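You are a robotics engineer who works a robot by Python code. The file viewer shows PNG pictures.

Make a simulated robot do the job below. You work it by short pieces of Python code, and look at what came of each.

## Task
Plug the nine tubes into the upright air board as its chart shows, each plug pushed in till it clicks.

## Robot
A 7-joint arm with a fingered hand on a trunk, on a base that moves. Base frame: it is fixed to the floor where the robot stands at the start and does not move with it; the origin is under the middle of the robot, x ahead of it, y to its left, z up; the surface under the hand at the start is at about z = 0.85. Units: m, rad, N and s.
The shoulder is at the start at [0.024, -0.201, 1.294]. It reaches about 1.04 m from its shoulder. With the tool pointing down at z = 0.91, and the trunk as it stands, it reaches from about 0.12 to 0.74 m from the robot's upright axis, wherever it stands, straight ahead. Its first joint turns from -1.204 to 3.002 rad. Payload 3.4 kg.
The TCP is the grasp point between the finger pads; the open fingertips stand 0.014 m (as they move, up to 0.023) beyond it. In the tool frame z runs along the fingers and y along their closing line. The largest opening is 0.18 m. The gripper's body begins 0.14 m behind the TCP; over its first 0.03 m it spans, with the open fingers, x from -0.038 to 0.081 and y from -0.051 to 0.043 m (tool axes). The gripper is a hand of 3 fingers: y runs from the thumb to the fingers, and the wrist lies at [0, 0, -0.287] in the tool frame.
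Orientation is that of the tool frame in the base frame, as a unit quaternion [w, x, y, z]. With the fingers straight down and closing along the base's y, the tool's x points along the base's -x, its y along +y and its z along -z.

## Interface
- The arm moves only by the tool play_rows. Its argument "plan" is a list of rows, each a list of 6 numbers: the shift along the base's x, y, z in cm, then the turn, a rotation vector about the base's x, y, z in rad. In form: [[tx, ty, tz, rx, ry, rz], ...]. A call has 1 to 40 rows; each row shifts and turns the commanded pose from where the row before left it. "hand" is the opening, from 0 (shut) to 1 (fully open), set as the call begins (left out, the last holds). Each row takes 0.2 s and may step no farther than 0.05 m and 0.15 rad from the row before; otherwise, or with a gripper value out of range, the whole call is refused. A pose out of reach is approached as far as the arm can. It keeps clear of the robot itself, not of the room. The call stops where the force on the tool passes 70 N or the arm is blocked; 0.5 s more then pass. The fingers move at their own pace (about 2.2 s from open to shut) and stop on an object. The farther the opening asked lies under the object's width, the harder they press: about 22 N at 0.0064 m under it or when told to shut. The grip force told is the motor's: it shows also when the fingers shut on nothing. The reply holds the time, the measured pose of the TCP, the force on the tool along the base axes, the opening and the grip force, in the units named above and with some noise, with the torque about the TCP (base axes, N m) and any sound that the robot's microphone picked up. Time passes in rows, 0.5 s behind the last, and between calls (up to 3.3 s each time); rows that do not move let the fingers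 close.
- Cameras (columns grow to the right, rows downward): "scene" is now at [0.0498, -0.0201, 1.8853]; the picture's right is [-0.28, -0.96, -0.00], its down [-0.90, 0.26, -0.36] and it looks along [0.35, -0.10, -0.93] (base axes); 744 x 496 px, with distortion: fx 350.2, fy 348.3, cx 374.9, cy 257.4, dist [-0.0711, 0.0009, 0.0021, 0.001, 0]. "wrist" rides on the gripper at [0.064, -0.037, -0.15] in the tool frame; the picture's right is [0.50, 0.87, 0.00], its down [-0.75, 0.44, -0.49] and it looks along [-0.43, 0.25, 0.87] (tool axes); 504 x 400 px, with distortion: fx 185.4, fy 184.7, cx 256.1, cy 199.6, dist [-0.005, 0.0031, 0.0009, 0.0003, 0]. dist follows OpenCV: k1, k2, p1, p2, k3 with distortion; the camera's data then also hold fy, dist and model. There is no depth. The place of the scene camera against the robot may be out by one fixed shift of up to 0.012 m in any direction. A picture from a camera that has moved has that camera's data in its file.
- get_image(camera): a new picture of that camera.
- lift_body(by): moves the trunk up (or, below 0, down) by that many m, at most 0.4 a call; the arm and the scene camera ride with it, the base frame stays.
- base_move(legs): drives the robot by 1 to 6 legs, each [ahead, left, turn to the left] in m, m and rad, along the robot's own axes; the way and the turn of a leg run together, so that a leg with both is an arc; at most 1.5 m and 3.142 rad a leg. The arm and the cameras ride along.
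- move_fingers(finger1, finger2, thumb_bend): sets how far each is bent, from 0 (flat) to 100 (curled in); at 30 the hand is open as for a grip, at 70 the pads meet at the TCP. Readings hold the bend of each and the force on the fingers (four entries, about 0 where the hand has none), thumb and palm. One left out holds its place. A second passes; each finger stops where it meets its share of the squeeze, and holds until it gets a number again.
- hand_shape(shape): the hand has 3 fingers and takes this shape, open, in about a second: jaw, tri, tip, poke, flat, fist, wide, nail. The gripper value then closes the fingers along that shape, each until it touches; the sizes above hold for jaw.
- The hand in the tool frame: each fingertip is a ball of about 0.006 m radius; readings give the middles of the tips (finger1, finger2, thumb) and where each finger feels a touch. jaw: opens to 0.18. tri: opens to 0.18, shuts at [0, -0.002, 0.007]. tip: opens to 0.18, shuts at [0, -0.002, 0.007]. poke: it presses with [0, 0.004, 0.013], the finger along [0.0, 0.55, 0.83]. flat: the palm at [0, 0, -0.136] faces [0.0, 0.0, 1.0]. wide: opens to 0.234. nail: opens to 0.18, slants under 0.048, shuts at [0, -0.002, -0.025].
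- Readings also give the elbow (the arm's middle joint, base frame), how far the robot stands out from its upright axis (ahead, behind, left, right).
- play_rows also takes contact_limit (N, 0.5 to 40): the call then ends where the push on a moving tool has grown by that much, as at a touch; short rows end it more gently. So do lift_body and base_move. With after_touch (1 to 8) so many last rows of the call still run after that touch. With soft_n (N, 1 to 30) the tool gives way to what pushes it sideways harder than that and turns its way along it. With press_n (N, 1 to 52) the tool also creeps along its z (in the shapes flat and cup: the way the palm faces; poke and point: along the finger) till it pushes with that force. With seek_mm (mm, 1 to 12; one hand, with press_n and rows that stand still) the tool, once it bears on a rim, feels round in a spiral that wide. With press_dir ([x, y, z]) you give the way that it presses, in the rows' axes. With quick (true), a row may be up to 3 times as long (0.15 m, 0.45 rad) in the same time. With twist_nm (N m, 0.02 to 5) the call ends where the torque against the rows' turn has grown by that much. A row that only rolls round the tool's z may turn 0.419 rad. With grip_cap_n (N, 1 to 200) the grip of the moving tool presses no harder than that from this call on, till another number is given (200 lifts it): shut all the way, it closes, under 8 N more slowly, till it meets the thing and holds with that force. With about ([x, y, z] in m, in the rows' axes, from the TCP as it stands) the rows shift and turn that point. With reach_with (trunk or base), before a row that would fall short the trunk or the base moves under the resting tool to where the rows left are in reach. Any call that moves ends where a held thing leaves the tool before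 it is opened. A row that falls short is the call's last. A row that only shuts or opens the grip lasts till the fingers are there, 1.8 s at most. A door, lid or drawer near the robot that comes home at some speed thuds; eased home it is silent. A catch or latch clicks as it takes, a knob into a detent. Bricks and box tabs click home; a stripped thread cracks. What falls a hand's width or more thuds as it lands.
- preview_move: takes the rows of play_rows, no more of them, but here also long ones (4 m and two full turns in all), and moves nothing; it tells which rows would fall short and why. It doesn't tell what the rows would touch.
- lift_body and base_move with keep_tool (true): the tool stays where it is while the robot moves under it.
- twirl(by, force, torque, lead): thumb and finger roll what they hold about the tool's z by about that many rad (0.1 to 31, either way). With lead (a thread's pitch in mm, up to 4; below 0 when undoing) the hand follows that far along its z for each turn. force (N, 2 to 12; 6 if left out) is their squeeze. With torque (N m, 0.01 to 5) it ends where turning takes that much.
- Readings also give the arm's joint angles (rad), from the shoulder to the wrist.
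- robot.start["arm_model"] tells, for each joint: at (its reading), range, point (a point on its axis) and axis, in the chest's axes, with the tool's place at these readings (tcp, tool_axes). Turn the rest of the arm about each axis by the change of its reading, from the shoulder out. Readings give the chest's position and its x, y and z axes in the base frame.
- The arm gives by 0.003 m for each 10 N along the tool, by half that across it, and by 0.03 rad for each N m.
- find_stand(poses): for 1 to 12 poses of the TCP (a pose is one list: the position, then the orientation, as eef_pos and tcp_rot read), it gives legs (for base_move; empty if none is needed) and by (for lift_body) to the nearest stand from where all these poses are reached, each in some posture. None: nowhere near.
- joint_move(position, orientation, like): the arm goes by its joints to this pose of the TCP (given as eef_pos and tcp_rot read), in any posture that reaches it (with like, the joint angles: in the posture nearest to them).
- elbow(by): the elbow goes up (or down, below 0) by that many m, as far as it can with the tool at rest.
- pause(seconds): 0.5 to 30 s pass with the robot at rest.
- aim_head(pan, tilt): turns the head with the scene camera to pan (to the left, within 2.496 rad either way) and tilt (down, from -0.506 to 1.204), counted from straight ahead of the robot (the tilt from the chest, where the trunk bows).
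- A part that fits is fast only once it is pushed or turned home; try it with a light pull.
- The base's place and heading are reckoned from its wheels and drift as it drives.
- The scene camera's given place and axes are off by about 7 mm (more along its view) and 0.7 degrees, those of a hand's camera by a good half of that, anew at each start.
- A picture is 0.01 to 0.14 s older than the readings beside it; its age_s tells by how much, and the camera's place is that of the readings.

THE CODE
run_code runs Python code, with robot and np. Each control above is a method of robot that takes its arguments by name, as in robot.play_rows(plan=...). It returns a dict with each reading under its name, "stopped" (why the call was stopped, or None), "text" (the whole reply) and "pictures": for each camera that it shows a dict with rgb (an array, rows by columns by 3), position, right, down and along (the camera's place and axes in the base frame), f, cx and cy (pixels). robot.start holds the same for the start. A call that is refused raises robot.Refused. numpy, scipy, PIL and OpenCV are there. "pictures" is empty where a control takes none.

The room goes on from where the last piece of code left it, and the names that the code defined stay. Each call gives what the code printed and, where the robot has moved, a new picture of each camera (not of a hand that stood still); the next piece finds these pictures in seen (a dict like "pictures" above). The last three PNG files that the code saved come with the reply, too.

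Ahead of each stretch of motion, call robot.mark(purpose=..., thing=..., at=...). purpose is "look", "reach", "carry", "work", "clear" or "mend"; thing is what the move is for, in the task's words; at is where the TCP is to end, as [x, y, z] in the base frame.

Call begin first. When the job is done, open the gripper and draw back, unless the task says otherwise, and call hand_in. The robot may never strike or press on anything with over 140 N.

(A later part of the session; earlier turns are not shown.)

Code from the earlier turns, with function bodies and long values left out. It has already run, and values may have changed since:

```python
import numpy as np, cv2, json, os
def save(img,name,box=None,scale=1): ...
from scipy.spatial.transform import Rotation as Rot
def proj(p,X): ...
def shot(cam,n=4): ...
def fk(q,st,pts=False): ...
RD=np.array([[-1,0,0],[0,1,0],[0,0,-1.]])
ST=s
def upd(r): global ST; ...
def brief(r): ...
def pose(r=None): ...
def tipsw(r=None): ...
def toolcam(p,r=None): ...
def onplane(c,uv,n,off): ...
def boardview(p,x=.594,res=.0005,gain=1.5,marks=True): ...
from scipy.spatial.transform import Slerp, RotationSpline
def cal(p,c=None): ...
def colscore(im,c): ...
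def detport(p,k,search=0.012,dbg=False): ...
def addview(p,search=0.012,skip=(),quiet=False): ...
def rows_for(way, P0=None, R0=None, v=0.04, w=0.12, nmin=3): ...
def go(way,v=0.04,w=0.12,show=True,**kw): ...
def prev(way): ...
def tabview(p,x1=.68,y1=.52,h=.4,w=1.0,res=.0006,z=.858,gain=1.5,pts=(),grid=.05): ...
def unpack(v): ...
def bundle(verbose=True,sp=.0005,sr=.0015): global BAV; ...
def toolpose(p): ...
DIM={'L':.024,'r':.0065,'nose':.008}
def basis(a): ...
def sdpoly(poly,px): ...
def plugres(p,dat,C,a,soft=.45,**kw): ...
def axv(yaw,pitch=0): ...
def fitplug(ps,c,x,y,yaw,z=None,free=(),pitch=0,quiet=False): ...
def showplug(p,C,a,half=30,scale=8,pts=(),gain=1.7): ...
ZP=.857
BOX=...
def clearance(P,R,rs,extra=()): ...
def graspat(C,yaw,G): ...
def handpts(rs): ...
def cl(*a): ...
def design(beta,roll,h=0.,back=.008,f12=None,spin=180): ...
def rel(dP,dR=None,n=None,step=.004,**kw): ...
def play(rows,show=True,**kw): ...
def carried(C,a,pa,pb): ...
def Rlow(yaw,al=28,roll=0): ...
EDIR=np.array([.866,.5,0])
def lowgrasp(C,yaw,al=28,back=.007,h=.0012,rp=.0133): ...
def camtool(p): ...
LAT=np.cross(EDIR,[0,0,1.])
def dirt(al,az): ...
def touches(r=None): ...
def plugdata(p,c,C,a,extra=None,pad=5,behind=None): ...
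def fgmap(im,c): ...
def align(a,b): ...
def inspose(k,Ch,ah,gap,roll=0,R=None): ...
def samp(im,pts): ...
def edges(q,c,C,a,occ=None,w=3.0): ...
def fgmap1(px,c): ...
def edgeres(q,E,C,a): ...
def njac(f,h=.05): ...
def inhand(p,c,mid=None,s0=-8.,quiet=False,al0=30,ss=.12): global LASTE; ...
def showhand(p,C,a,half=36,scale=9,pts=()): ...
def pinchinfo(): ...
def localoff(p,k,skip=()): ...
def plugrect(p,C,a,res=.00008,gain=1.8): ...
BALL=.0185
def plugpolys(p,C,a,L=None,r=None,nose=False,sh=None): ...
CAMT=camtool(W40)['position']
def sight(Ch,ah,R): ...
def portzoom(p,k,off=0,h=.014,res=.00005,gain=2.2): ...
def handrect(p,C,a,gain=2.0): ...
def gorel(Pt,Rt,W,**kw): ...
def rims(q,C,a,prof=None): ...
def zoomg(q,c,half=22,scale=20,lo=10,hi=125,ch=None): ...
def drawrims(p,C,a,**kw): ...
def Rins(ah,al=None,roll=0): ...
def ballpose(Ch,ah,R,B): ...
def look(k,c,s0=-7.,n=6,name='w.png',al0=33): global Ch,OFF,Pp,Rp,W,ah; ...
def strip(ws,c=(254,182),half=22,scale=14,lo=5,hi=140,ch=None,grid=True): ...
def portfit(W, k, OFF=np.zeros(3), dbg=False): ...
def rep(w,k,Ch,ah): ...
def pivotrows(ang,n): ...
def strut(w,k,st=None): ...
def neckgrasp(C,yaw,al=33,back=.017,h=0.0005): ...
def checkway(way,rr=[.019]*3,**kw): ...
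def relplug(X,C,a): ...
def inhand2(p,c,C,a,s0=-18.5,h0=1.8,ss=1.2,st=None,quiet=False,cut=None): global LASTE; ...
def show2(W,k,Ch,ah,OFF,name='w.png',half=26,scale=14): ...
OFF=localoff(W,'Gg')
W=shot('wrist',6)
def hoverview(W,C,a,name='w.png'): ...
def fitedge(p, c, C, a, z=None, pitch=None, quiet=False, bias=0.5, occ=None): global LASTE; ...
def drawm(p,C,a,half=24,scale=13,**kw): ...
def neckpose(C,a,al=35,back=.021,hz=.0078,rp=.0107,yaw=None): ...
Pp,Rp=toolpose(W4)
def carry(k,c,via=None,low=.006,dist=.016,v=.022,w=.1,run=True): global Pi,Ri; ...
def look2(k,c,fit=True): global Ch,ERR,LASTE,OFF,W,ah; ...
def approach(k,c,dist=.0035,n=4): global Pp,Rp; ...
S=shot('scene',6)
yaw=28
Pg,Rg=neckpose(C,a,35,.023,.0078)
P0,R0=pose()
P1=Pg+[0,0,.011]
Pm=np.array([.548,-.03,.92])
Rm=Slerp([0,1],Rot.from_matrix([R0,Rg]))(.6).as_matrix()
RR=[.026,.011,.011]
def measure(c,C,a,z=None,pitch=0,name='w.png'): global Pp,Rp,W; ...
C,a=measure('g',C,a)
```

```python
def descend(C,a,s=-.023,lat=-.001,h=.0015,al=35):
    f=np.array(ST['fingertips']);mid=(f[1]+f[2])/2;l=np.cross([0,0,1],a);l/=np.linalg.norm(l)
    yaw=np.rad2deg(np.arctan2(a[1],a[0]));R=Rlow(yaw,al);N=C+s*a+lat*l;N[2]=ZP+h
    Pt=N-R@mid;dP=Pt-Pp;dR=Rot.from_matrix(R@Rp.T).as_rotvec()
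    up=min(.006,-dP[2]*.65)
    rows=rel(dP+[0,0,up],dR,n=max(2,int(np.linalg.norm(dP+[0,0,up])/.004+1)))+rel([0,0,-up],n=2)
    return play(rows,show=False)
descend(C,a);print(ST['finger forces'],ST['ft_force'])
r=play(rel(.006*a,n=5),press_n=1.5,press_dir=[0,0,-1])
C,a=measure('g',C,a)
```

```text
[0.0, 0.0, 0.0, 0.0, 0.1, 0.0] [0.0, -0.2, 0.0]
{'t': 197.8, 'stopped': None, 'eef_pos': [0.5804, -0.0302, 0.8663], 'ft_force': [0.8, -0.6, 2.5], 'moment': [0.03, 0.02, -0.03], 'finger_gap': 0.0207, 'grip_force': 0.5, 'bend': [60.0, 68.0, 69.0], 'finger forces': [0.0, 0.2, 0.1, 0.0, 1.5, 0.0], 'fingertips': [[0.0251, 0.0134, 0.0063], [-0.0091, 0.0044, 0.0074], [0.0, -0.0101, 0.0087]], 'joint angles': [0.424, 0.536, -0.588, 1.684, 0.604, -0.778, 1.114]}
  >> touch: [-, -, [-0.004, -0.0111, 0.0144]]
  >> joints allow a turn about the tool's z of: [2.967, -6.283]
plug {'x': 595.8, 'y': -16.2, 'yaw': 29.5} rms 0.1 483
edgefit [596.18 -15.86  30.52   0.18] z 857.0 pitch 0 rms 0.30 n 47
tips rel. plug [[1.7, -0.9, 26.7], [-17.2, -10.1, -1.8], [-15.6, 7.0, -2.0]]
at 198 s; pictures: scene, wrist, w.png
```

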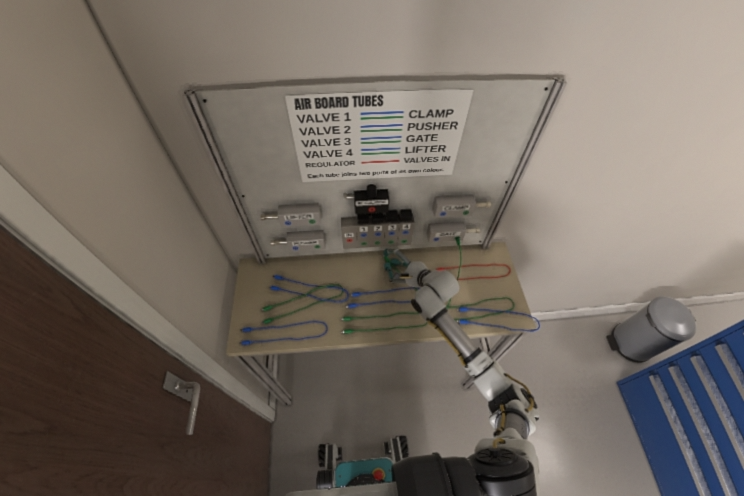

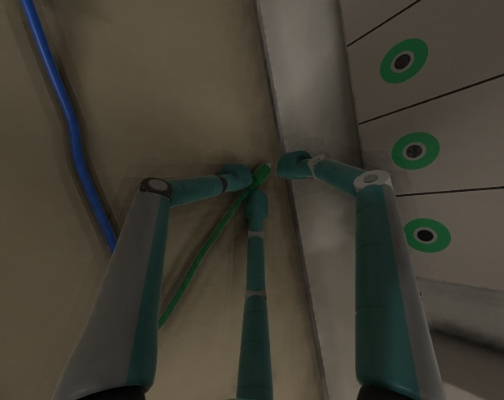

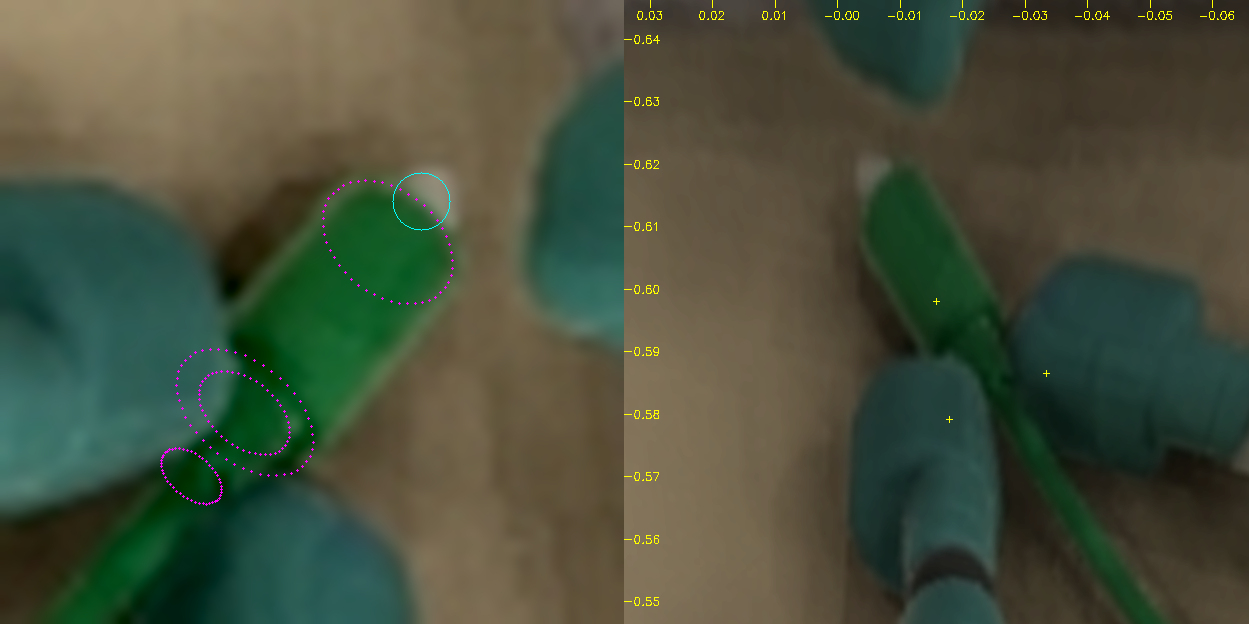

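```python
def ontable(W,h=.0013):
    Pp,Rp=toolpose(W);f=np.array(ST['fingertips']);z=(Pp+Rp@((f[1]+f[2])/2))[2]
    q=dict(W);q['position']=np.array(W['position'])+[0,0,ZP+h-z];return q
def measure(c,C,a,z=None,pitch=0,name='w.png',touch=False,new=True):
    global W,Pp,Rp
    if new: W=shot('wrist',6)
    if touch: W=ontable(W)
    Pp,Rp=toolpose(W);f=np.array(ST['fingertips'])
    C,a=fitplug([W],c,C[0],C[1],np.rad2deg(np.arctan2(a[1],a[0])),z=z,pitch=pitch,quiet=True)
    C,a=fitedge(W,c,C,a,z,pitch)
    print('tips rel. plug',relplug(Pp+f@Rp.T,C,a).tolist(),'pic-eef',((Pp-pose()[0])*1e3).round(1))
    save(np.hstack([drawm(W,C,a,26,12),tabview(cal(W),x1=C[0]+.05,y1=C[1]+.05,h=.1,w=.1,res=.00016,z=.8535,grid=.01,pts=Pp+f@Rp.T)[:624]]),name)
    return C,a
print(toolpose(W)[0]-pose()[0],W['sd'])
C,a=measure('g',C+.003*a,a,touch=True,new=False)
# noise of the pose given with single pictures
ps=[robot.get_image(camera='wrist')['pictures']['wrist'] for i in range(4)]
print([((toolpose(p)[0]-pose()[0])*1e3).round(1) for p in ps], (fk(ST['joint angles']) if False else ''))
```

```text
[-0.0005  0.0027 -0.0022] [0. 0. 0.]
edgefit [599.89 -15.5   30.68   0.04] z 857.0 pitch 0 rms 0.28 n 46
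tips rel. plug [[-1.7, 0.6, 29.9], [-20.6, -8.5, 1.4], [-19.0, 8.6, 1.2]] pic-eef [-0.5  2.7  1. ]
[array([-0.5,  2.7, -2.2]), array([-0.5,  2.7, -2.2]), array([-0.5,  2.7, -2.2]), array([-0.5,  2.7, -2.2])] 
at 198 s; pictures: w.png
```

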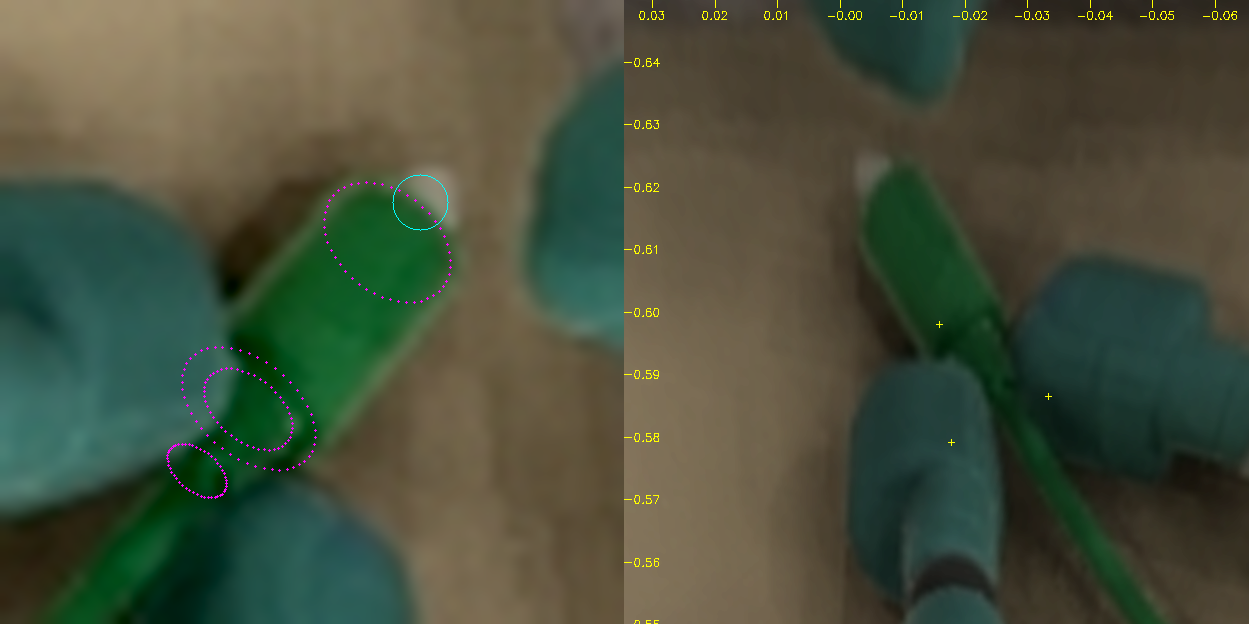

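```python
def pinch2():
    t=touches();f=np.array(ST['fingertips'])
    if t[1] is None or t[2] is None: print('no pinch',ST['finger forces']);return None
    P,R=pose();o=(t[1]+t[2]-f[1]-f[2])/2*1e3;al=np.arcsin(-R[2,2])
    print('  pinch F %.1f %.1f centres %.1f touches %.1f along %.1f perp %.1f'%(ST['finger forces'][1],ST['finger forces'][4],np.linalg.norm(f[1]-f[2])*1e3,np.linalg.norm(t[1]-t[2])*1e3,o@EDIR*np.sin(al)+o[2]*np.cos(al),o@EDIR*np.cos(al)-o[2]*np.sin(al)),'e f2 %.1f thumb %.1f'%(f[1]@EDIR*1e3,f[2]@EDIR*1e3),'t',(t[1]*1e3).round(1),(t[2]*1e3).round(1))
    return o@EDIR*np.cos(al)-o[2]*np.sin(al)
r=upd(robot.move_fingers(finger2=69.4,thumb_bend=70.8));brief(r);pinch2()
C,a=measure('g',C,a,touch=True)
```

```text
{'t': 199.2, 'stopped': None, 'eef_pos': [0.5808, -0.0301, 0.8645], 'ft_force': [-0.5, 0.6, 0.0], 'moment': [0.01, -0.03, 0.0], 'finger_gap': 0.0193, 'grip_force': 2.7, 'bend': [60.0, 69.0, 70.0], 'finger forces': [0.0, 2.5, 0.0, 0.0, 3.3, 0.0], 'fingertips': [[0.0251, 0.0134, 0.0063], [-0.0077, 0.0049, 0.0072], [0.0, -0.0079, 0.008]], 'joint angles': [0.424, 0.534, -0.588, 1.684, 0.604, -0.778, 1.112]}
  >> mean force: [-0.02, 0.09, 0.6]
  >> touch: [-, [-0.0068, 0.0003, 0.0094], [-0.003, -0.0057, 0.0097]]
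  pinch F 2.5 3.3 centres 15.0 touches 7.1 along 0.7 perp -2.4 e f2 -4.2 thumb -4.0 t [-6.8  0.3  9.4] [-3.  -5.7  9.7]
edgefit [603.64 -18.63  25.96   0.6 ] z 857.0 pitch 0 rms 0.30 n 38
tips rel. plug [[-3.4, 2.4, 28.6], [-20.9, -7.9, 1.4], [-21.1, 7.0, 1.2]] pic-eef [0.5 0.5 1.5]
at 199 s; pictures: scene, wrist, w.png
```

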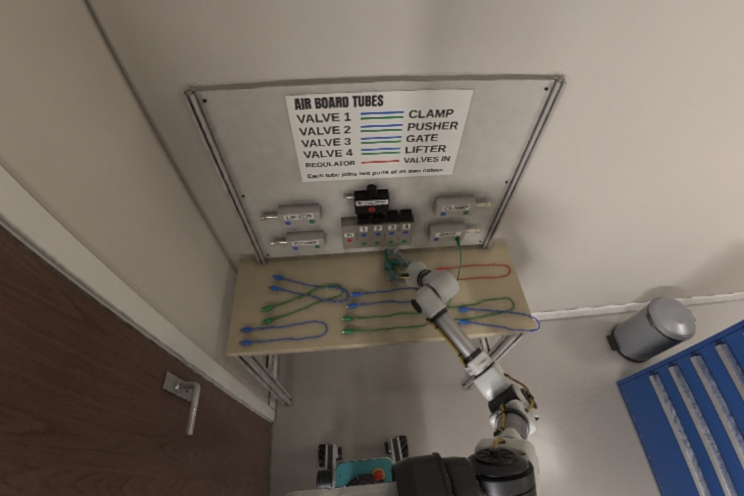

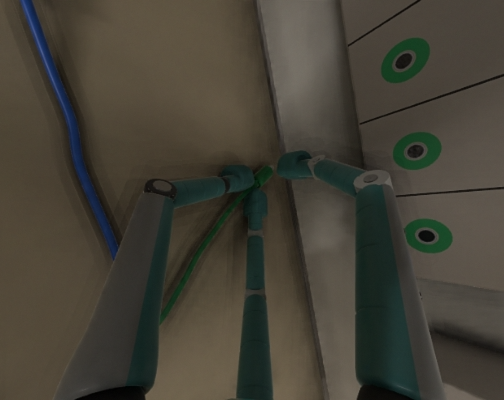

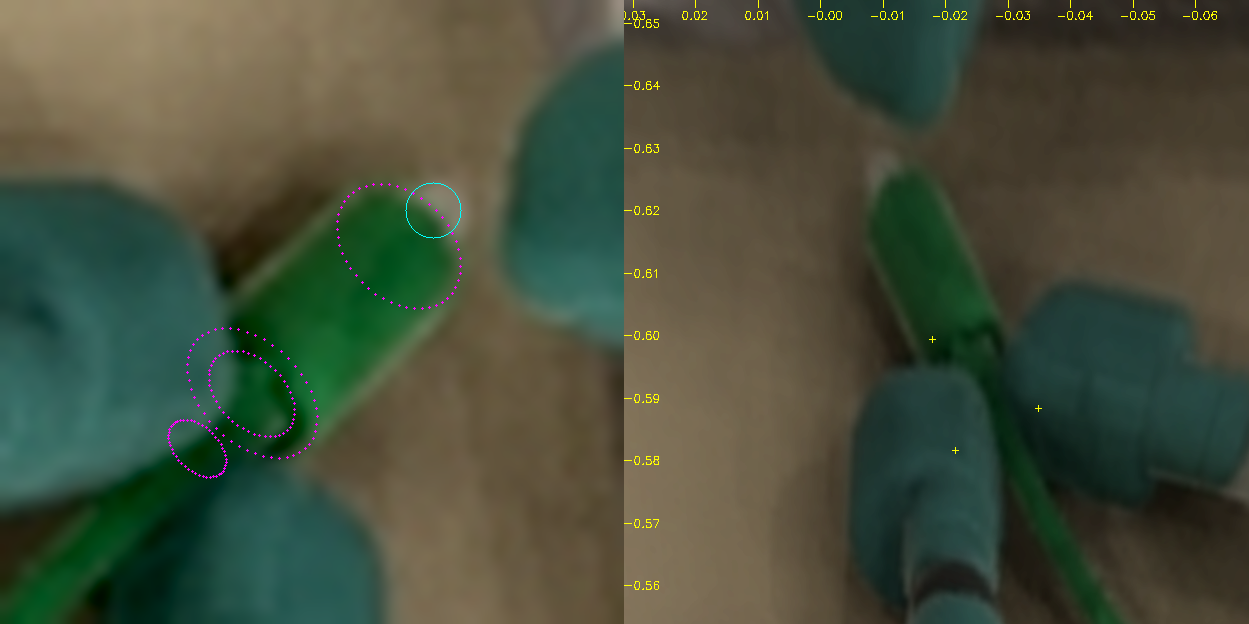

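```python
W0=W
r=upd(robot.move_fingers(finger2=67.4,thumb_bend=67.2));r=play([[0]*6]*1)
C,a=measure('g',C,a,touch=True)
save(strip([W0,W],c=(258,178),scale=16),'s.png')
```

```text
{'t': 200.3, 'stopped': None, 'eef_pos': [0.5809, -0.029, 0.8665], 'ft_force': [0.3, -1.0, 3.6], 'moment': [0.0, -0.02, -0.02], 'finger_gap': 0.0229, 'grip_force': 2.3, 'bend': [60.0, 67.0, 67.0], 'finger forces': [0.1, 1.3, 0.0, 0.0, 3.1, 0.0], 'fingertips': [[0.0251, 0.0134, 0.0063], [-0.0115, 0.0061, 0.0082], [0.0001, -0.0135, 0.008]], 'joint angles': [0.424, 0.536, -0.588, 1.684, 0.604, -0.777, 1.112]}
  >> mean force: [-0.39, -0.63, 4.64]
  >> touch: [-, [-0.0221, 0.0067, 0.0082], [-0.0046, -0.0146, 0.0147]]
  >> joints allow a turn about the tool's z of: [2.967, -6.283]
edgefit [602.   -17.12  29.53   0.18] z 857.0 pitch 0 rms 0.30 n 49
tips rel. plug [[-1.7, 2.5, 31.1], [-20.4, -9.7, 1.2], [-20.6, 13.1, 1.4]] pic-eef [0.3 1.6 2. ]
at 200 s; pictures: scene, wrist, w.png, s.png
```

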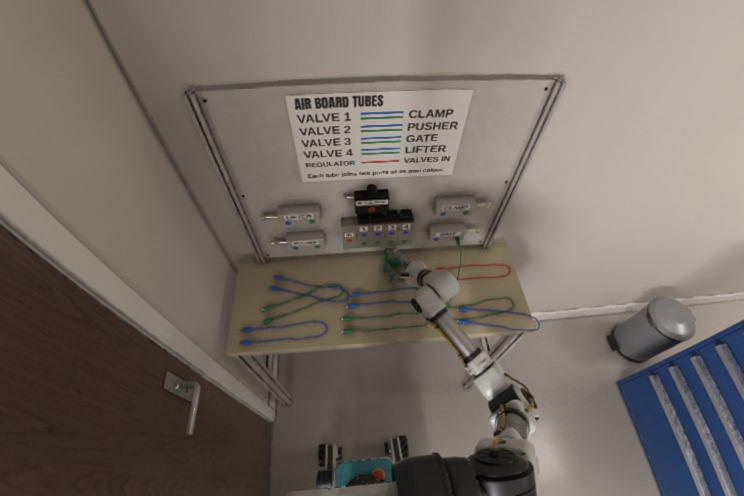

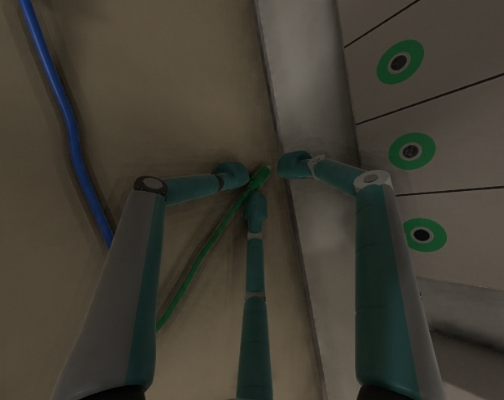

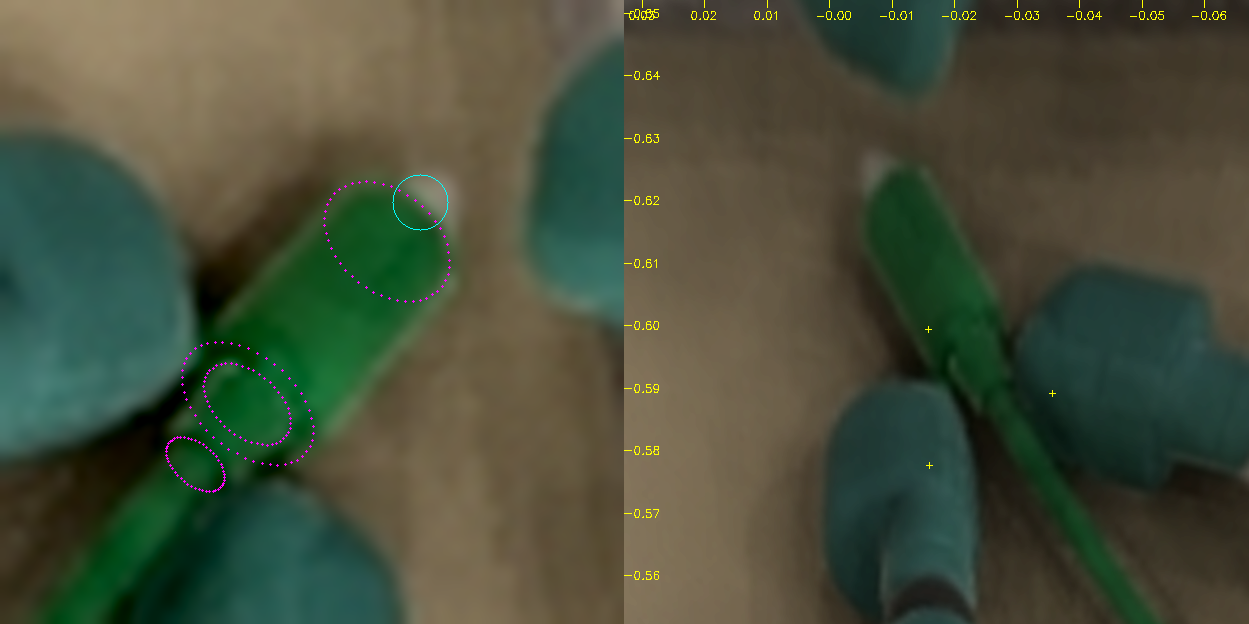

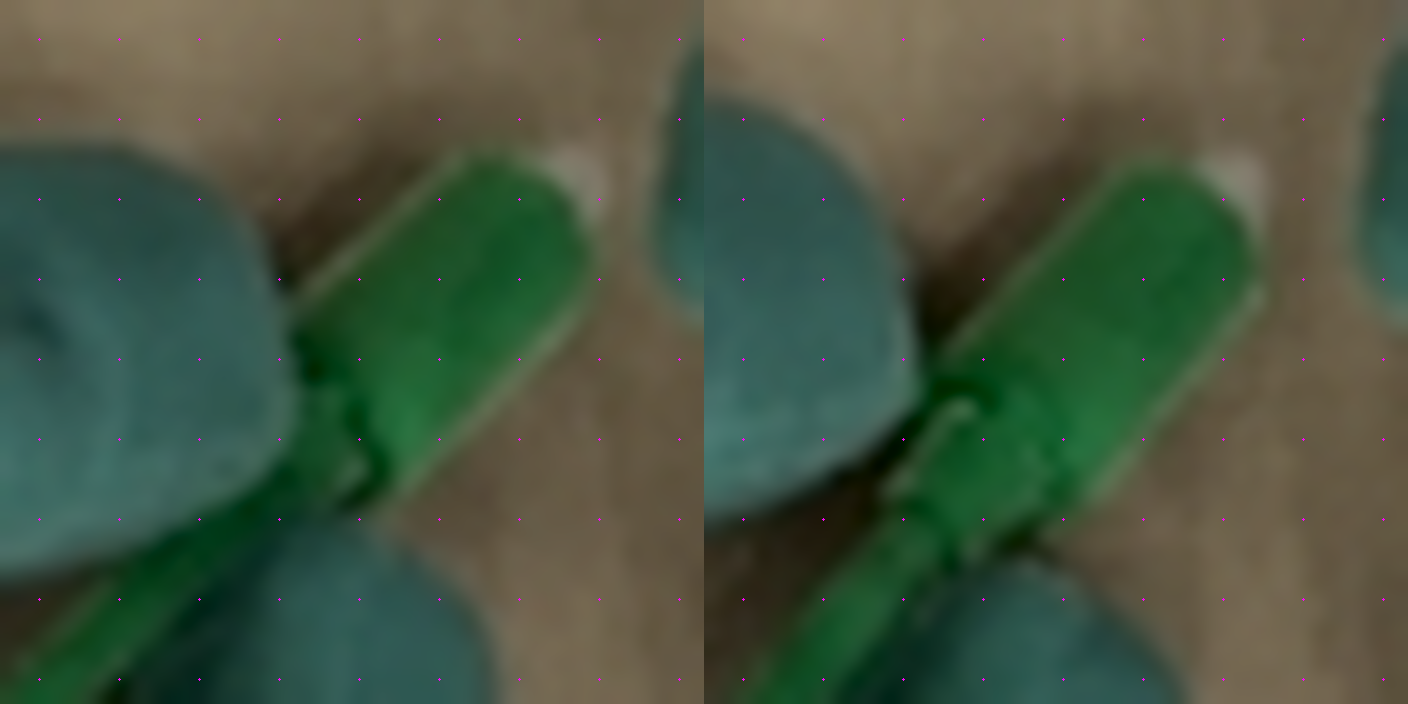

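```python
l=np.cross([0,0,1],a)
r=play(rel(.0035*a-.001*l+[0,0,-.0003],n=3))
W0=shot('wrist',4)
r=upd(robot.move_fingers(finger2=69.4,thumb_bend=70.5));brief(r);pinch2()
C,a=measure('g',C,a,touch=True)
save(strip([W0,W],c=(258,178),scale=16),'s.png')
```

```text
{'t': 201.7, 'stopped': 'stopped in row 3: the held thing left the tool; the commanded pose is now the measured one', 'eef_pos': [0.5853, -0.03, 0.8688], 'ft_force': [1.1, -1.2, 2.9], 'moment': [0.02, -0.01, 0.0], 'finger_gap': 0.0243, 'grip_force': 2.1, 'bend': [60.0, 68.0, 66.0], 'finger forces': [0.1, 0.0, 0.0, 0.0, 3.7, 0.0], 'fingertips': [[0.0251, 0.0134, 0.0063], [-0.0088, 0.0045, 0.0063], [0.0005, -0.0159, 0.0081]], 'joint angles': [0.435, 0.531, -0.59, 1.676, 0.609, -0.78, 1.11]}
  >> touch: [-, -, [-0.0037, -0.017, 0.015]]
  >> joints allow a turn about the tool's z of: [2.967, -6.283]
  >> stopped in row 3: the held thing left the tool; the commanded pose is now the measured one
{'t': 203.2, 'stopped': None, 'eef_pos': [0.5836, -0.0271, 0.867], 'ft_force': [0.6, 0.3, 1.6], 'moment': [0.03, -0.02, 0.0], 'finger_gap': 0.0198, 'grip_force': 1.6, 'bend': [60.0, 69.0, 70.0], 'finger forces': [0.1, 0.8, 0.0, 0.0, 2.6, 0.1], 'fingertips': [[0.0251, 0.0134, 0.0063], [-0.0077, 0.0055, 0.0081], [0.0001, -0.0099, 0.0101]], 'joint angles': [0.433, 0.531, -0.59, 1.676, 0.609, -0.78, 1.11]}
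  >> mean force: [-0.52, 0.0, 2.16]
  >> touch: [-, [-0.0058, 0.0011, 0.0102], [-0.0034, -0.0091, 0.0147]]
  pinch F 0.8 2.6 centres 17.4 touches 11.4 along 1.8 perp -3.2 e f2 -3.9 thumb -4.9 t [-5.8  1.1 10.2] [-3.4 -9.1 14.7]
edgefit [603.73 -18.63  16.83   0.07] z 857.0 pitch 0 rms 0.18 n 39
tips rel. plug [[-1.2, 3.0, 29.7], [-15.7, -10.3, 2.3], [-18.6, 6.7, 0.3]] pic-eef [-0.  -0.6  0.1]
at 204 s; pictures: scene, wrist, w.png, s.png
```

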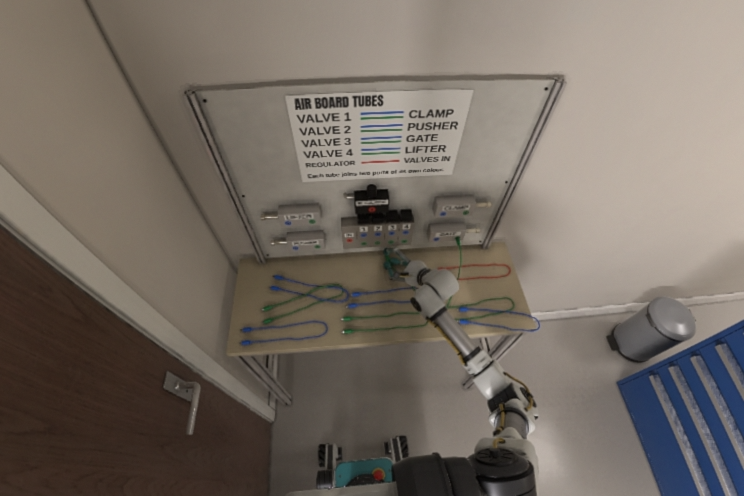

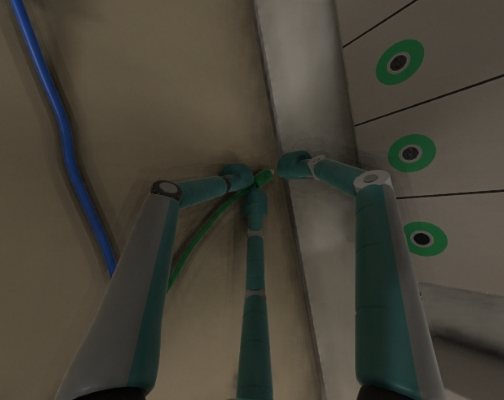

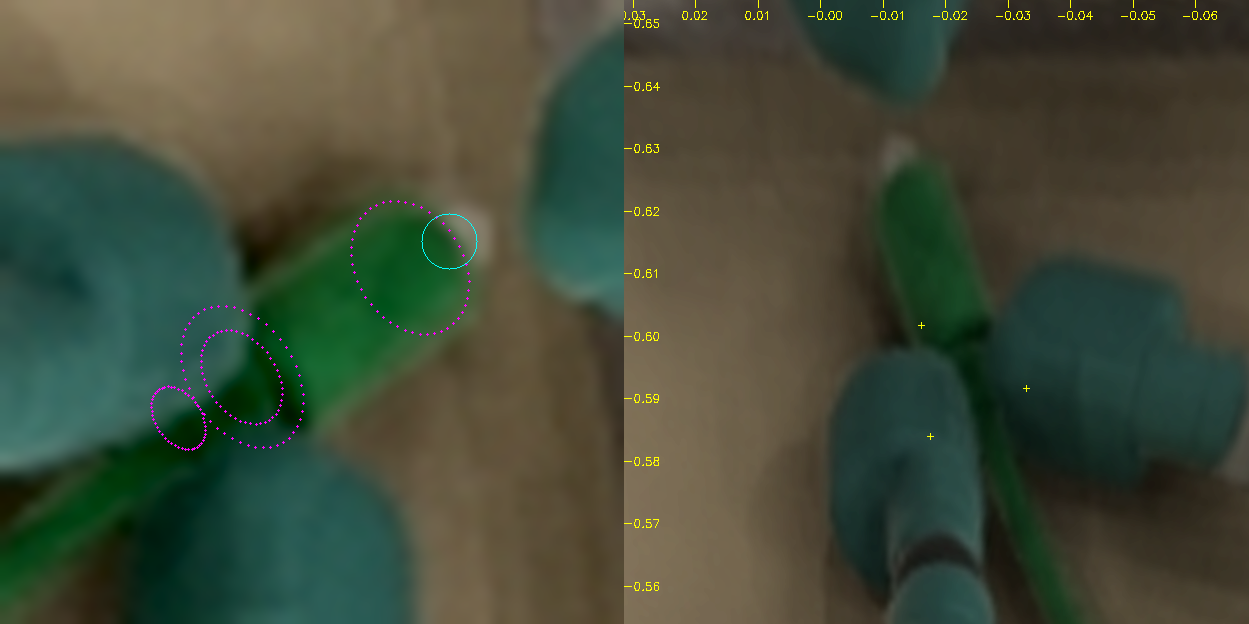

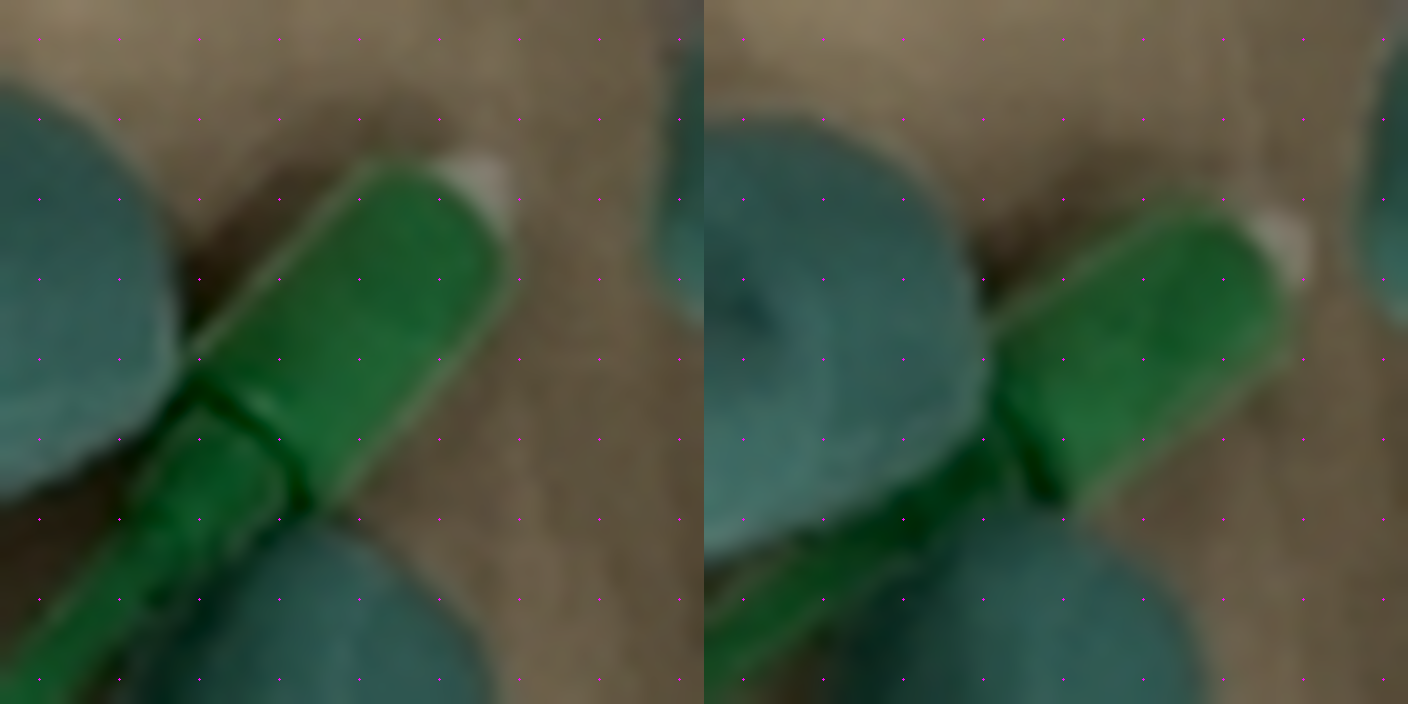

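```python
print(BOX); print(RD)
print(fk(ST['joint angles'],ST)[0]-pose()[0])
save(boardview(cal(S)) if 'boardview' in globals() else S['rgb'],'s.png')
```

```text
{'board': ([0.637, -0.42, 0.85], [0.7, 0.45, 1.53]), 'valves': ([0.589, -0.091, 0.956], [0.64, 0.136, 1.075]), 'sol': ([0.595, -0.087, 1.075], [0.64, 0.085, 1.105]), 'reg': ([0.589, -0.008, 1.128], [0.64, 0.089, 1.2]), 'L': ([0.589, 0.196, 1.091], [0.64, 0.37, 1.146]), 'P': ([0.589, 0.196, 0.962], [0.64, 0.37, 1.017]), 'C': ([0.589, -0.33, 1.091], [0.64, -0.152, 1.146]), 'G': ([0.589, -0.33, 0.962], [0.64, -0.152, 1.017]), 'wall': ([-1, 0.575, 0], [1, 0.7, 2])}
[[-1.  0.  0.]
 [ 0.  1.  0.]
 [ 0.  0. -1.]]
[-0.0018 -0.0005  0.0042]
(p, x=0.594, res=0.0005, gain=1.5, marks=True)
at 204 s; pictures: s.png
```

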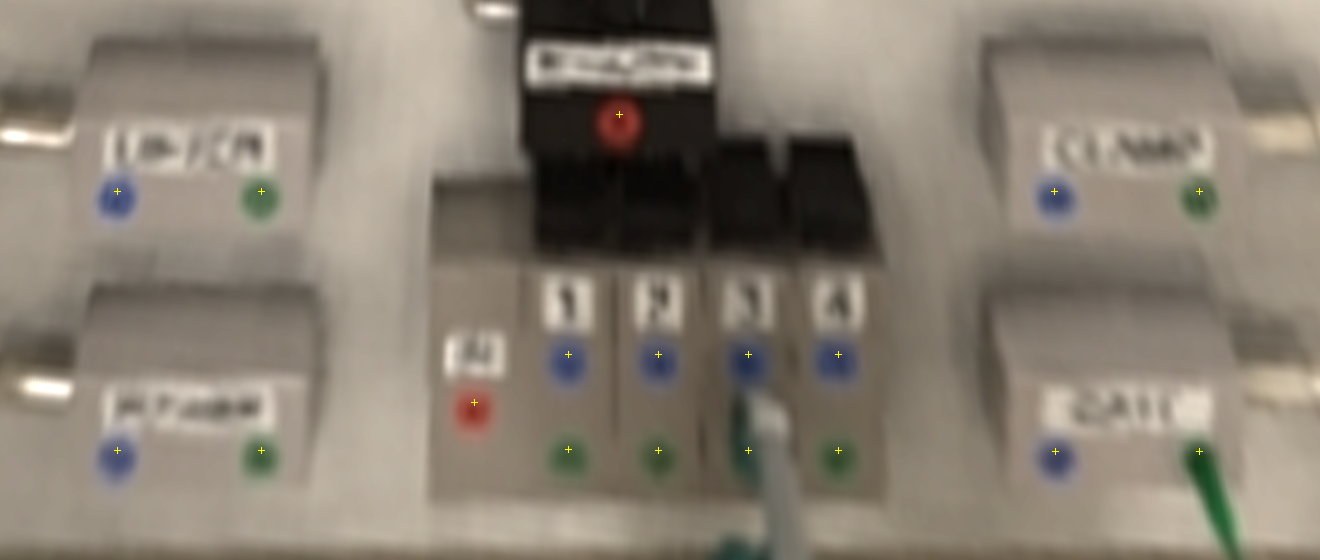

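```python
W0=W
r=play(rel([0,0,.0012],n=2)+[[0]*6]*2);pinch2()
W=shot('wrist',6)
save(strip([W0,W],c=(258,178),scale=16),'s.png')
```

```text
{'t': 205.2, 'stopped': None, 'eef_pos': [0.5829, -0.029, 0.8682], 'ft_force': [-0.8, -0.4, 0.6], 'moment': [0.0, -0.01, 0.0], 'finger_gap': 0.0191, 'grip_force': 1.7, 'bend': [60.0, 69.0, 70.0], 'finger forces': [0.0, 1.6, 0.1, 0.0, 1.9, 0.0], 'fingertips': [[0.0251, 0.0134, 0.0063], [-0.0071, 0.0042, 0.0073], [0.0002, -0.0092, 0.0119]], 'joint angles': [0.433, 0.532, -0.59, 1.679, 0.607, -0.784, 1.112]}
  >> mean force: [0.12, 0.01, 0.19]
  >> touch: [-, [-0.0059, 0.0005, 0.0101], [-0.0027, -0.0051, 0.013]]
  >> joints allow a turn about the tool's z of: [2.967, -6.283]
  pinch F 1.6 1.9 centres 15.9 touches 7.1 along 1.2 perp -1.6 e f2 -4.0 thumb -4.4 t [-5.9  0.5 10.1] [-2.7 -5.1 13. ]
at 205 s; pictures: scene, wrist, s.png
```

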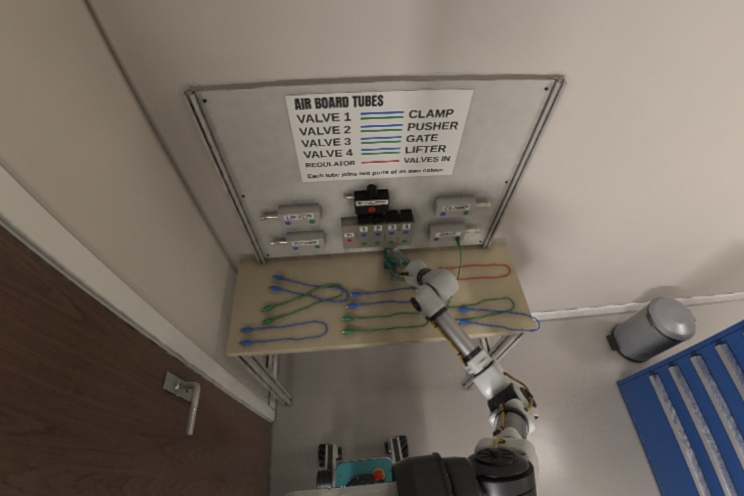

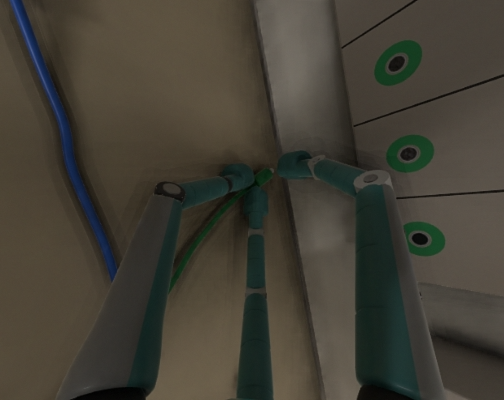

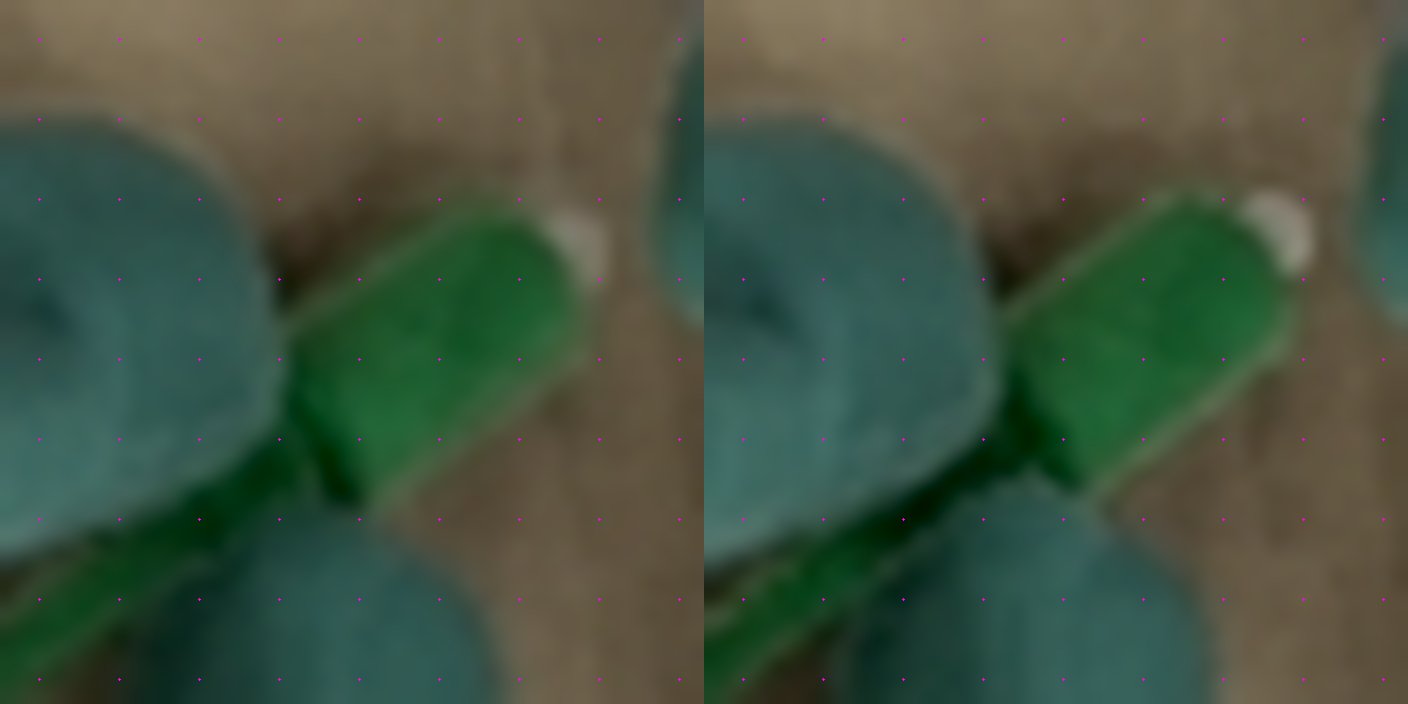

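```python
import inspect
p=robot.get_image(camera='wrist'); q=robot.get_image(camera='scene')
from PIL import Image
Image.fromarray(p['pictures']['wrist']['rgb']).resize((1008,800)).save('w.png')
Image.fromarray(q['pictures']['scene']['rgb']).resize((1488,992)).save('s.png')
print(p['text'])
```

```text
taken
at 205 s; pictures: w.png, s.png
```

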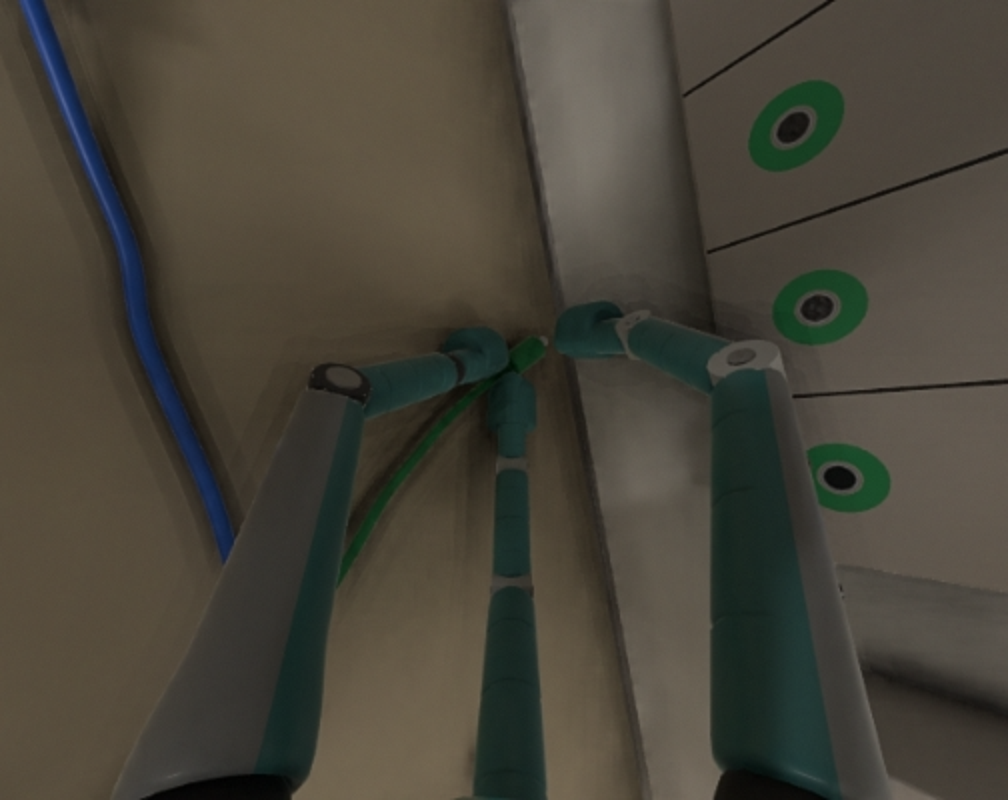

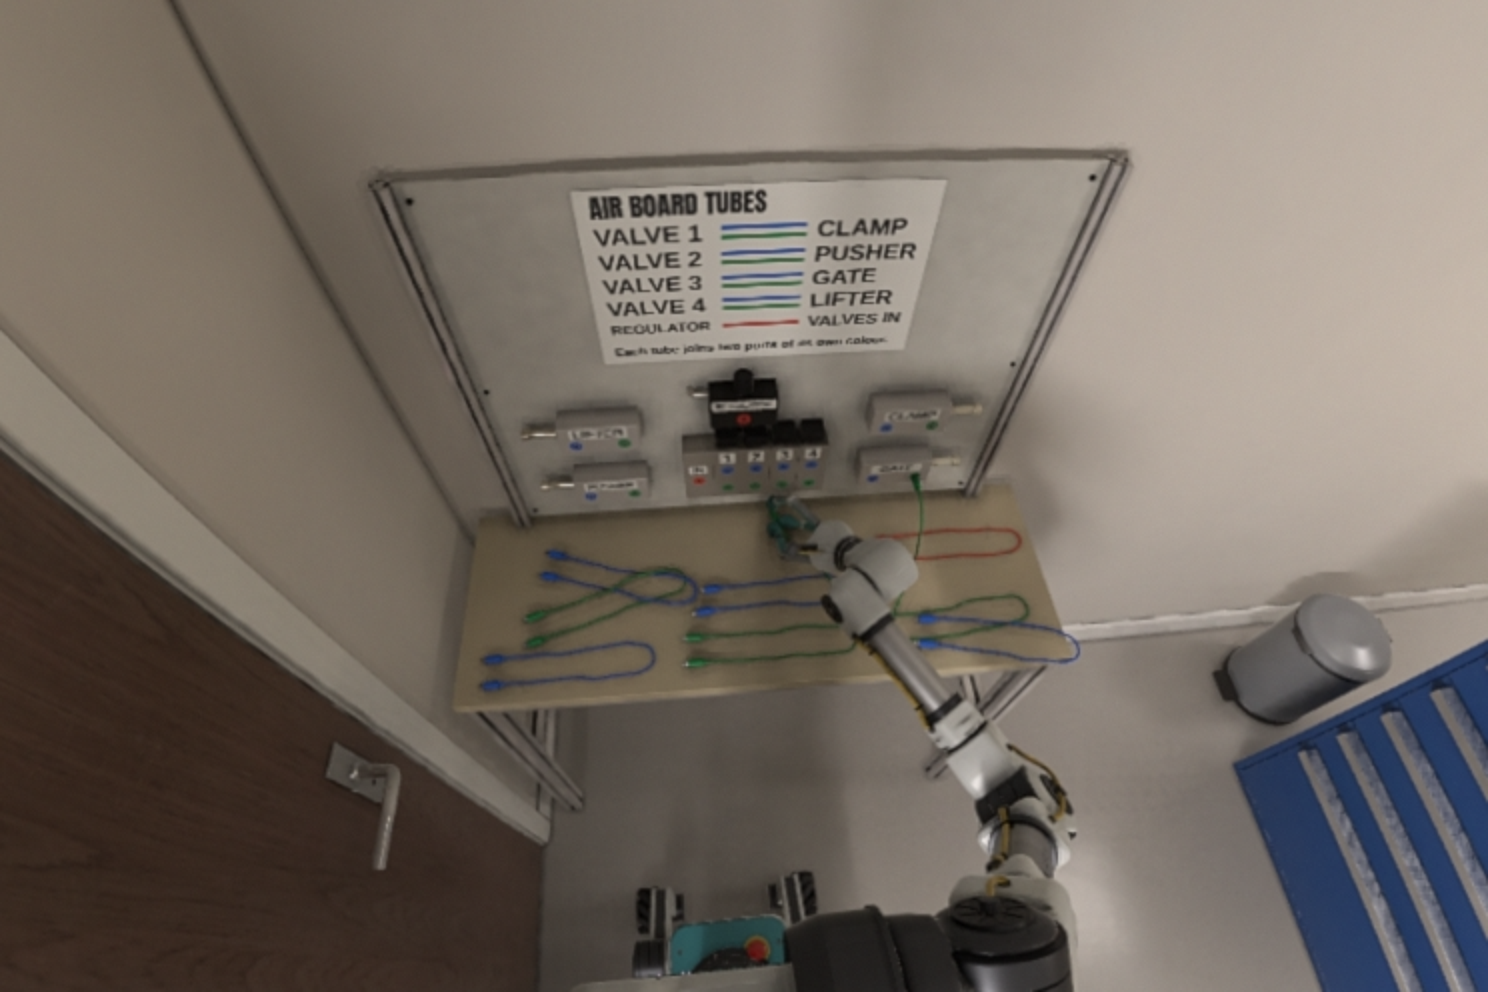

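```python
print(C,a,BALL,EDIR,LAT,CAMT,ERR,OFF,DIM)
W=shot('wrist',8)
Pp,Rp=toolpose(W)
im,f_=zoomg(cal(W),proj(cal(W),C),half=36,scale=14)
save(im,'w.png')
```

```text
[ 0.6037 -0.0186  0.857 ] [0.9572 0.2895 0.    ] 0.0185 [0.866 0.5   0.   ] [ 0.5   -0.866  0.   ] [ 0.0623 -0.034  -0.1501] [-0.0007  0.0005  0.0001] [ 0.      0.0007 -0.0022] {'L': 0.024, 'r': 0.0065, 'nose': 0.008}
at 205 s; pictures: w.png
```

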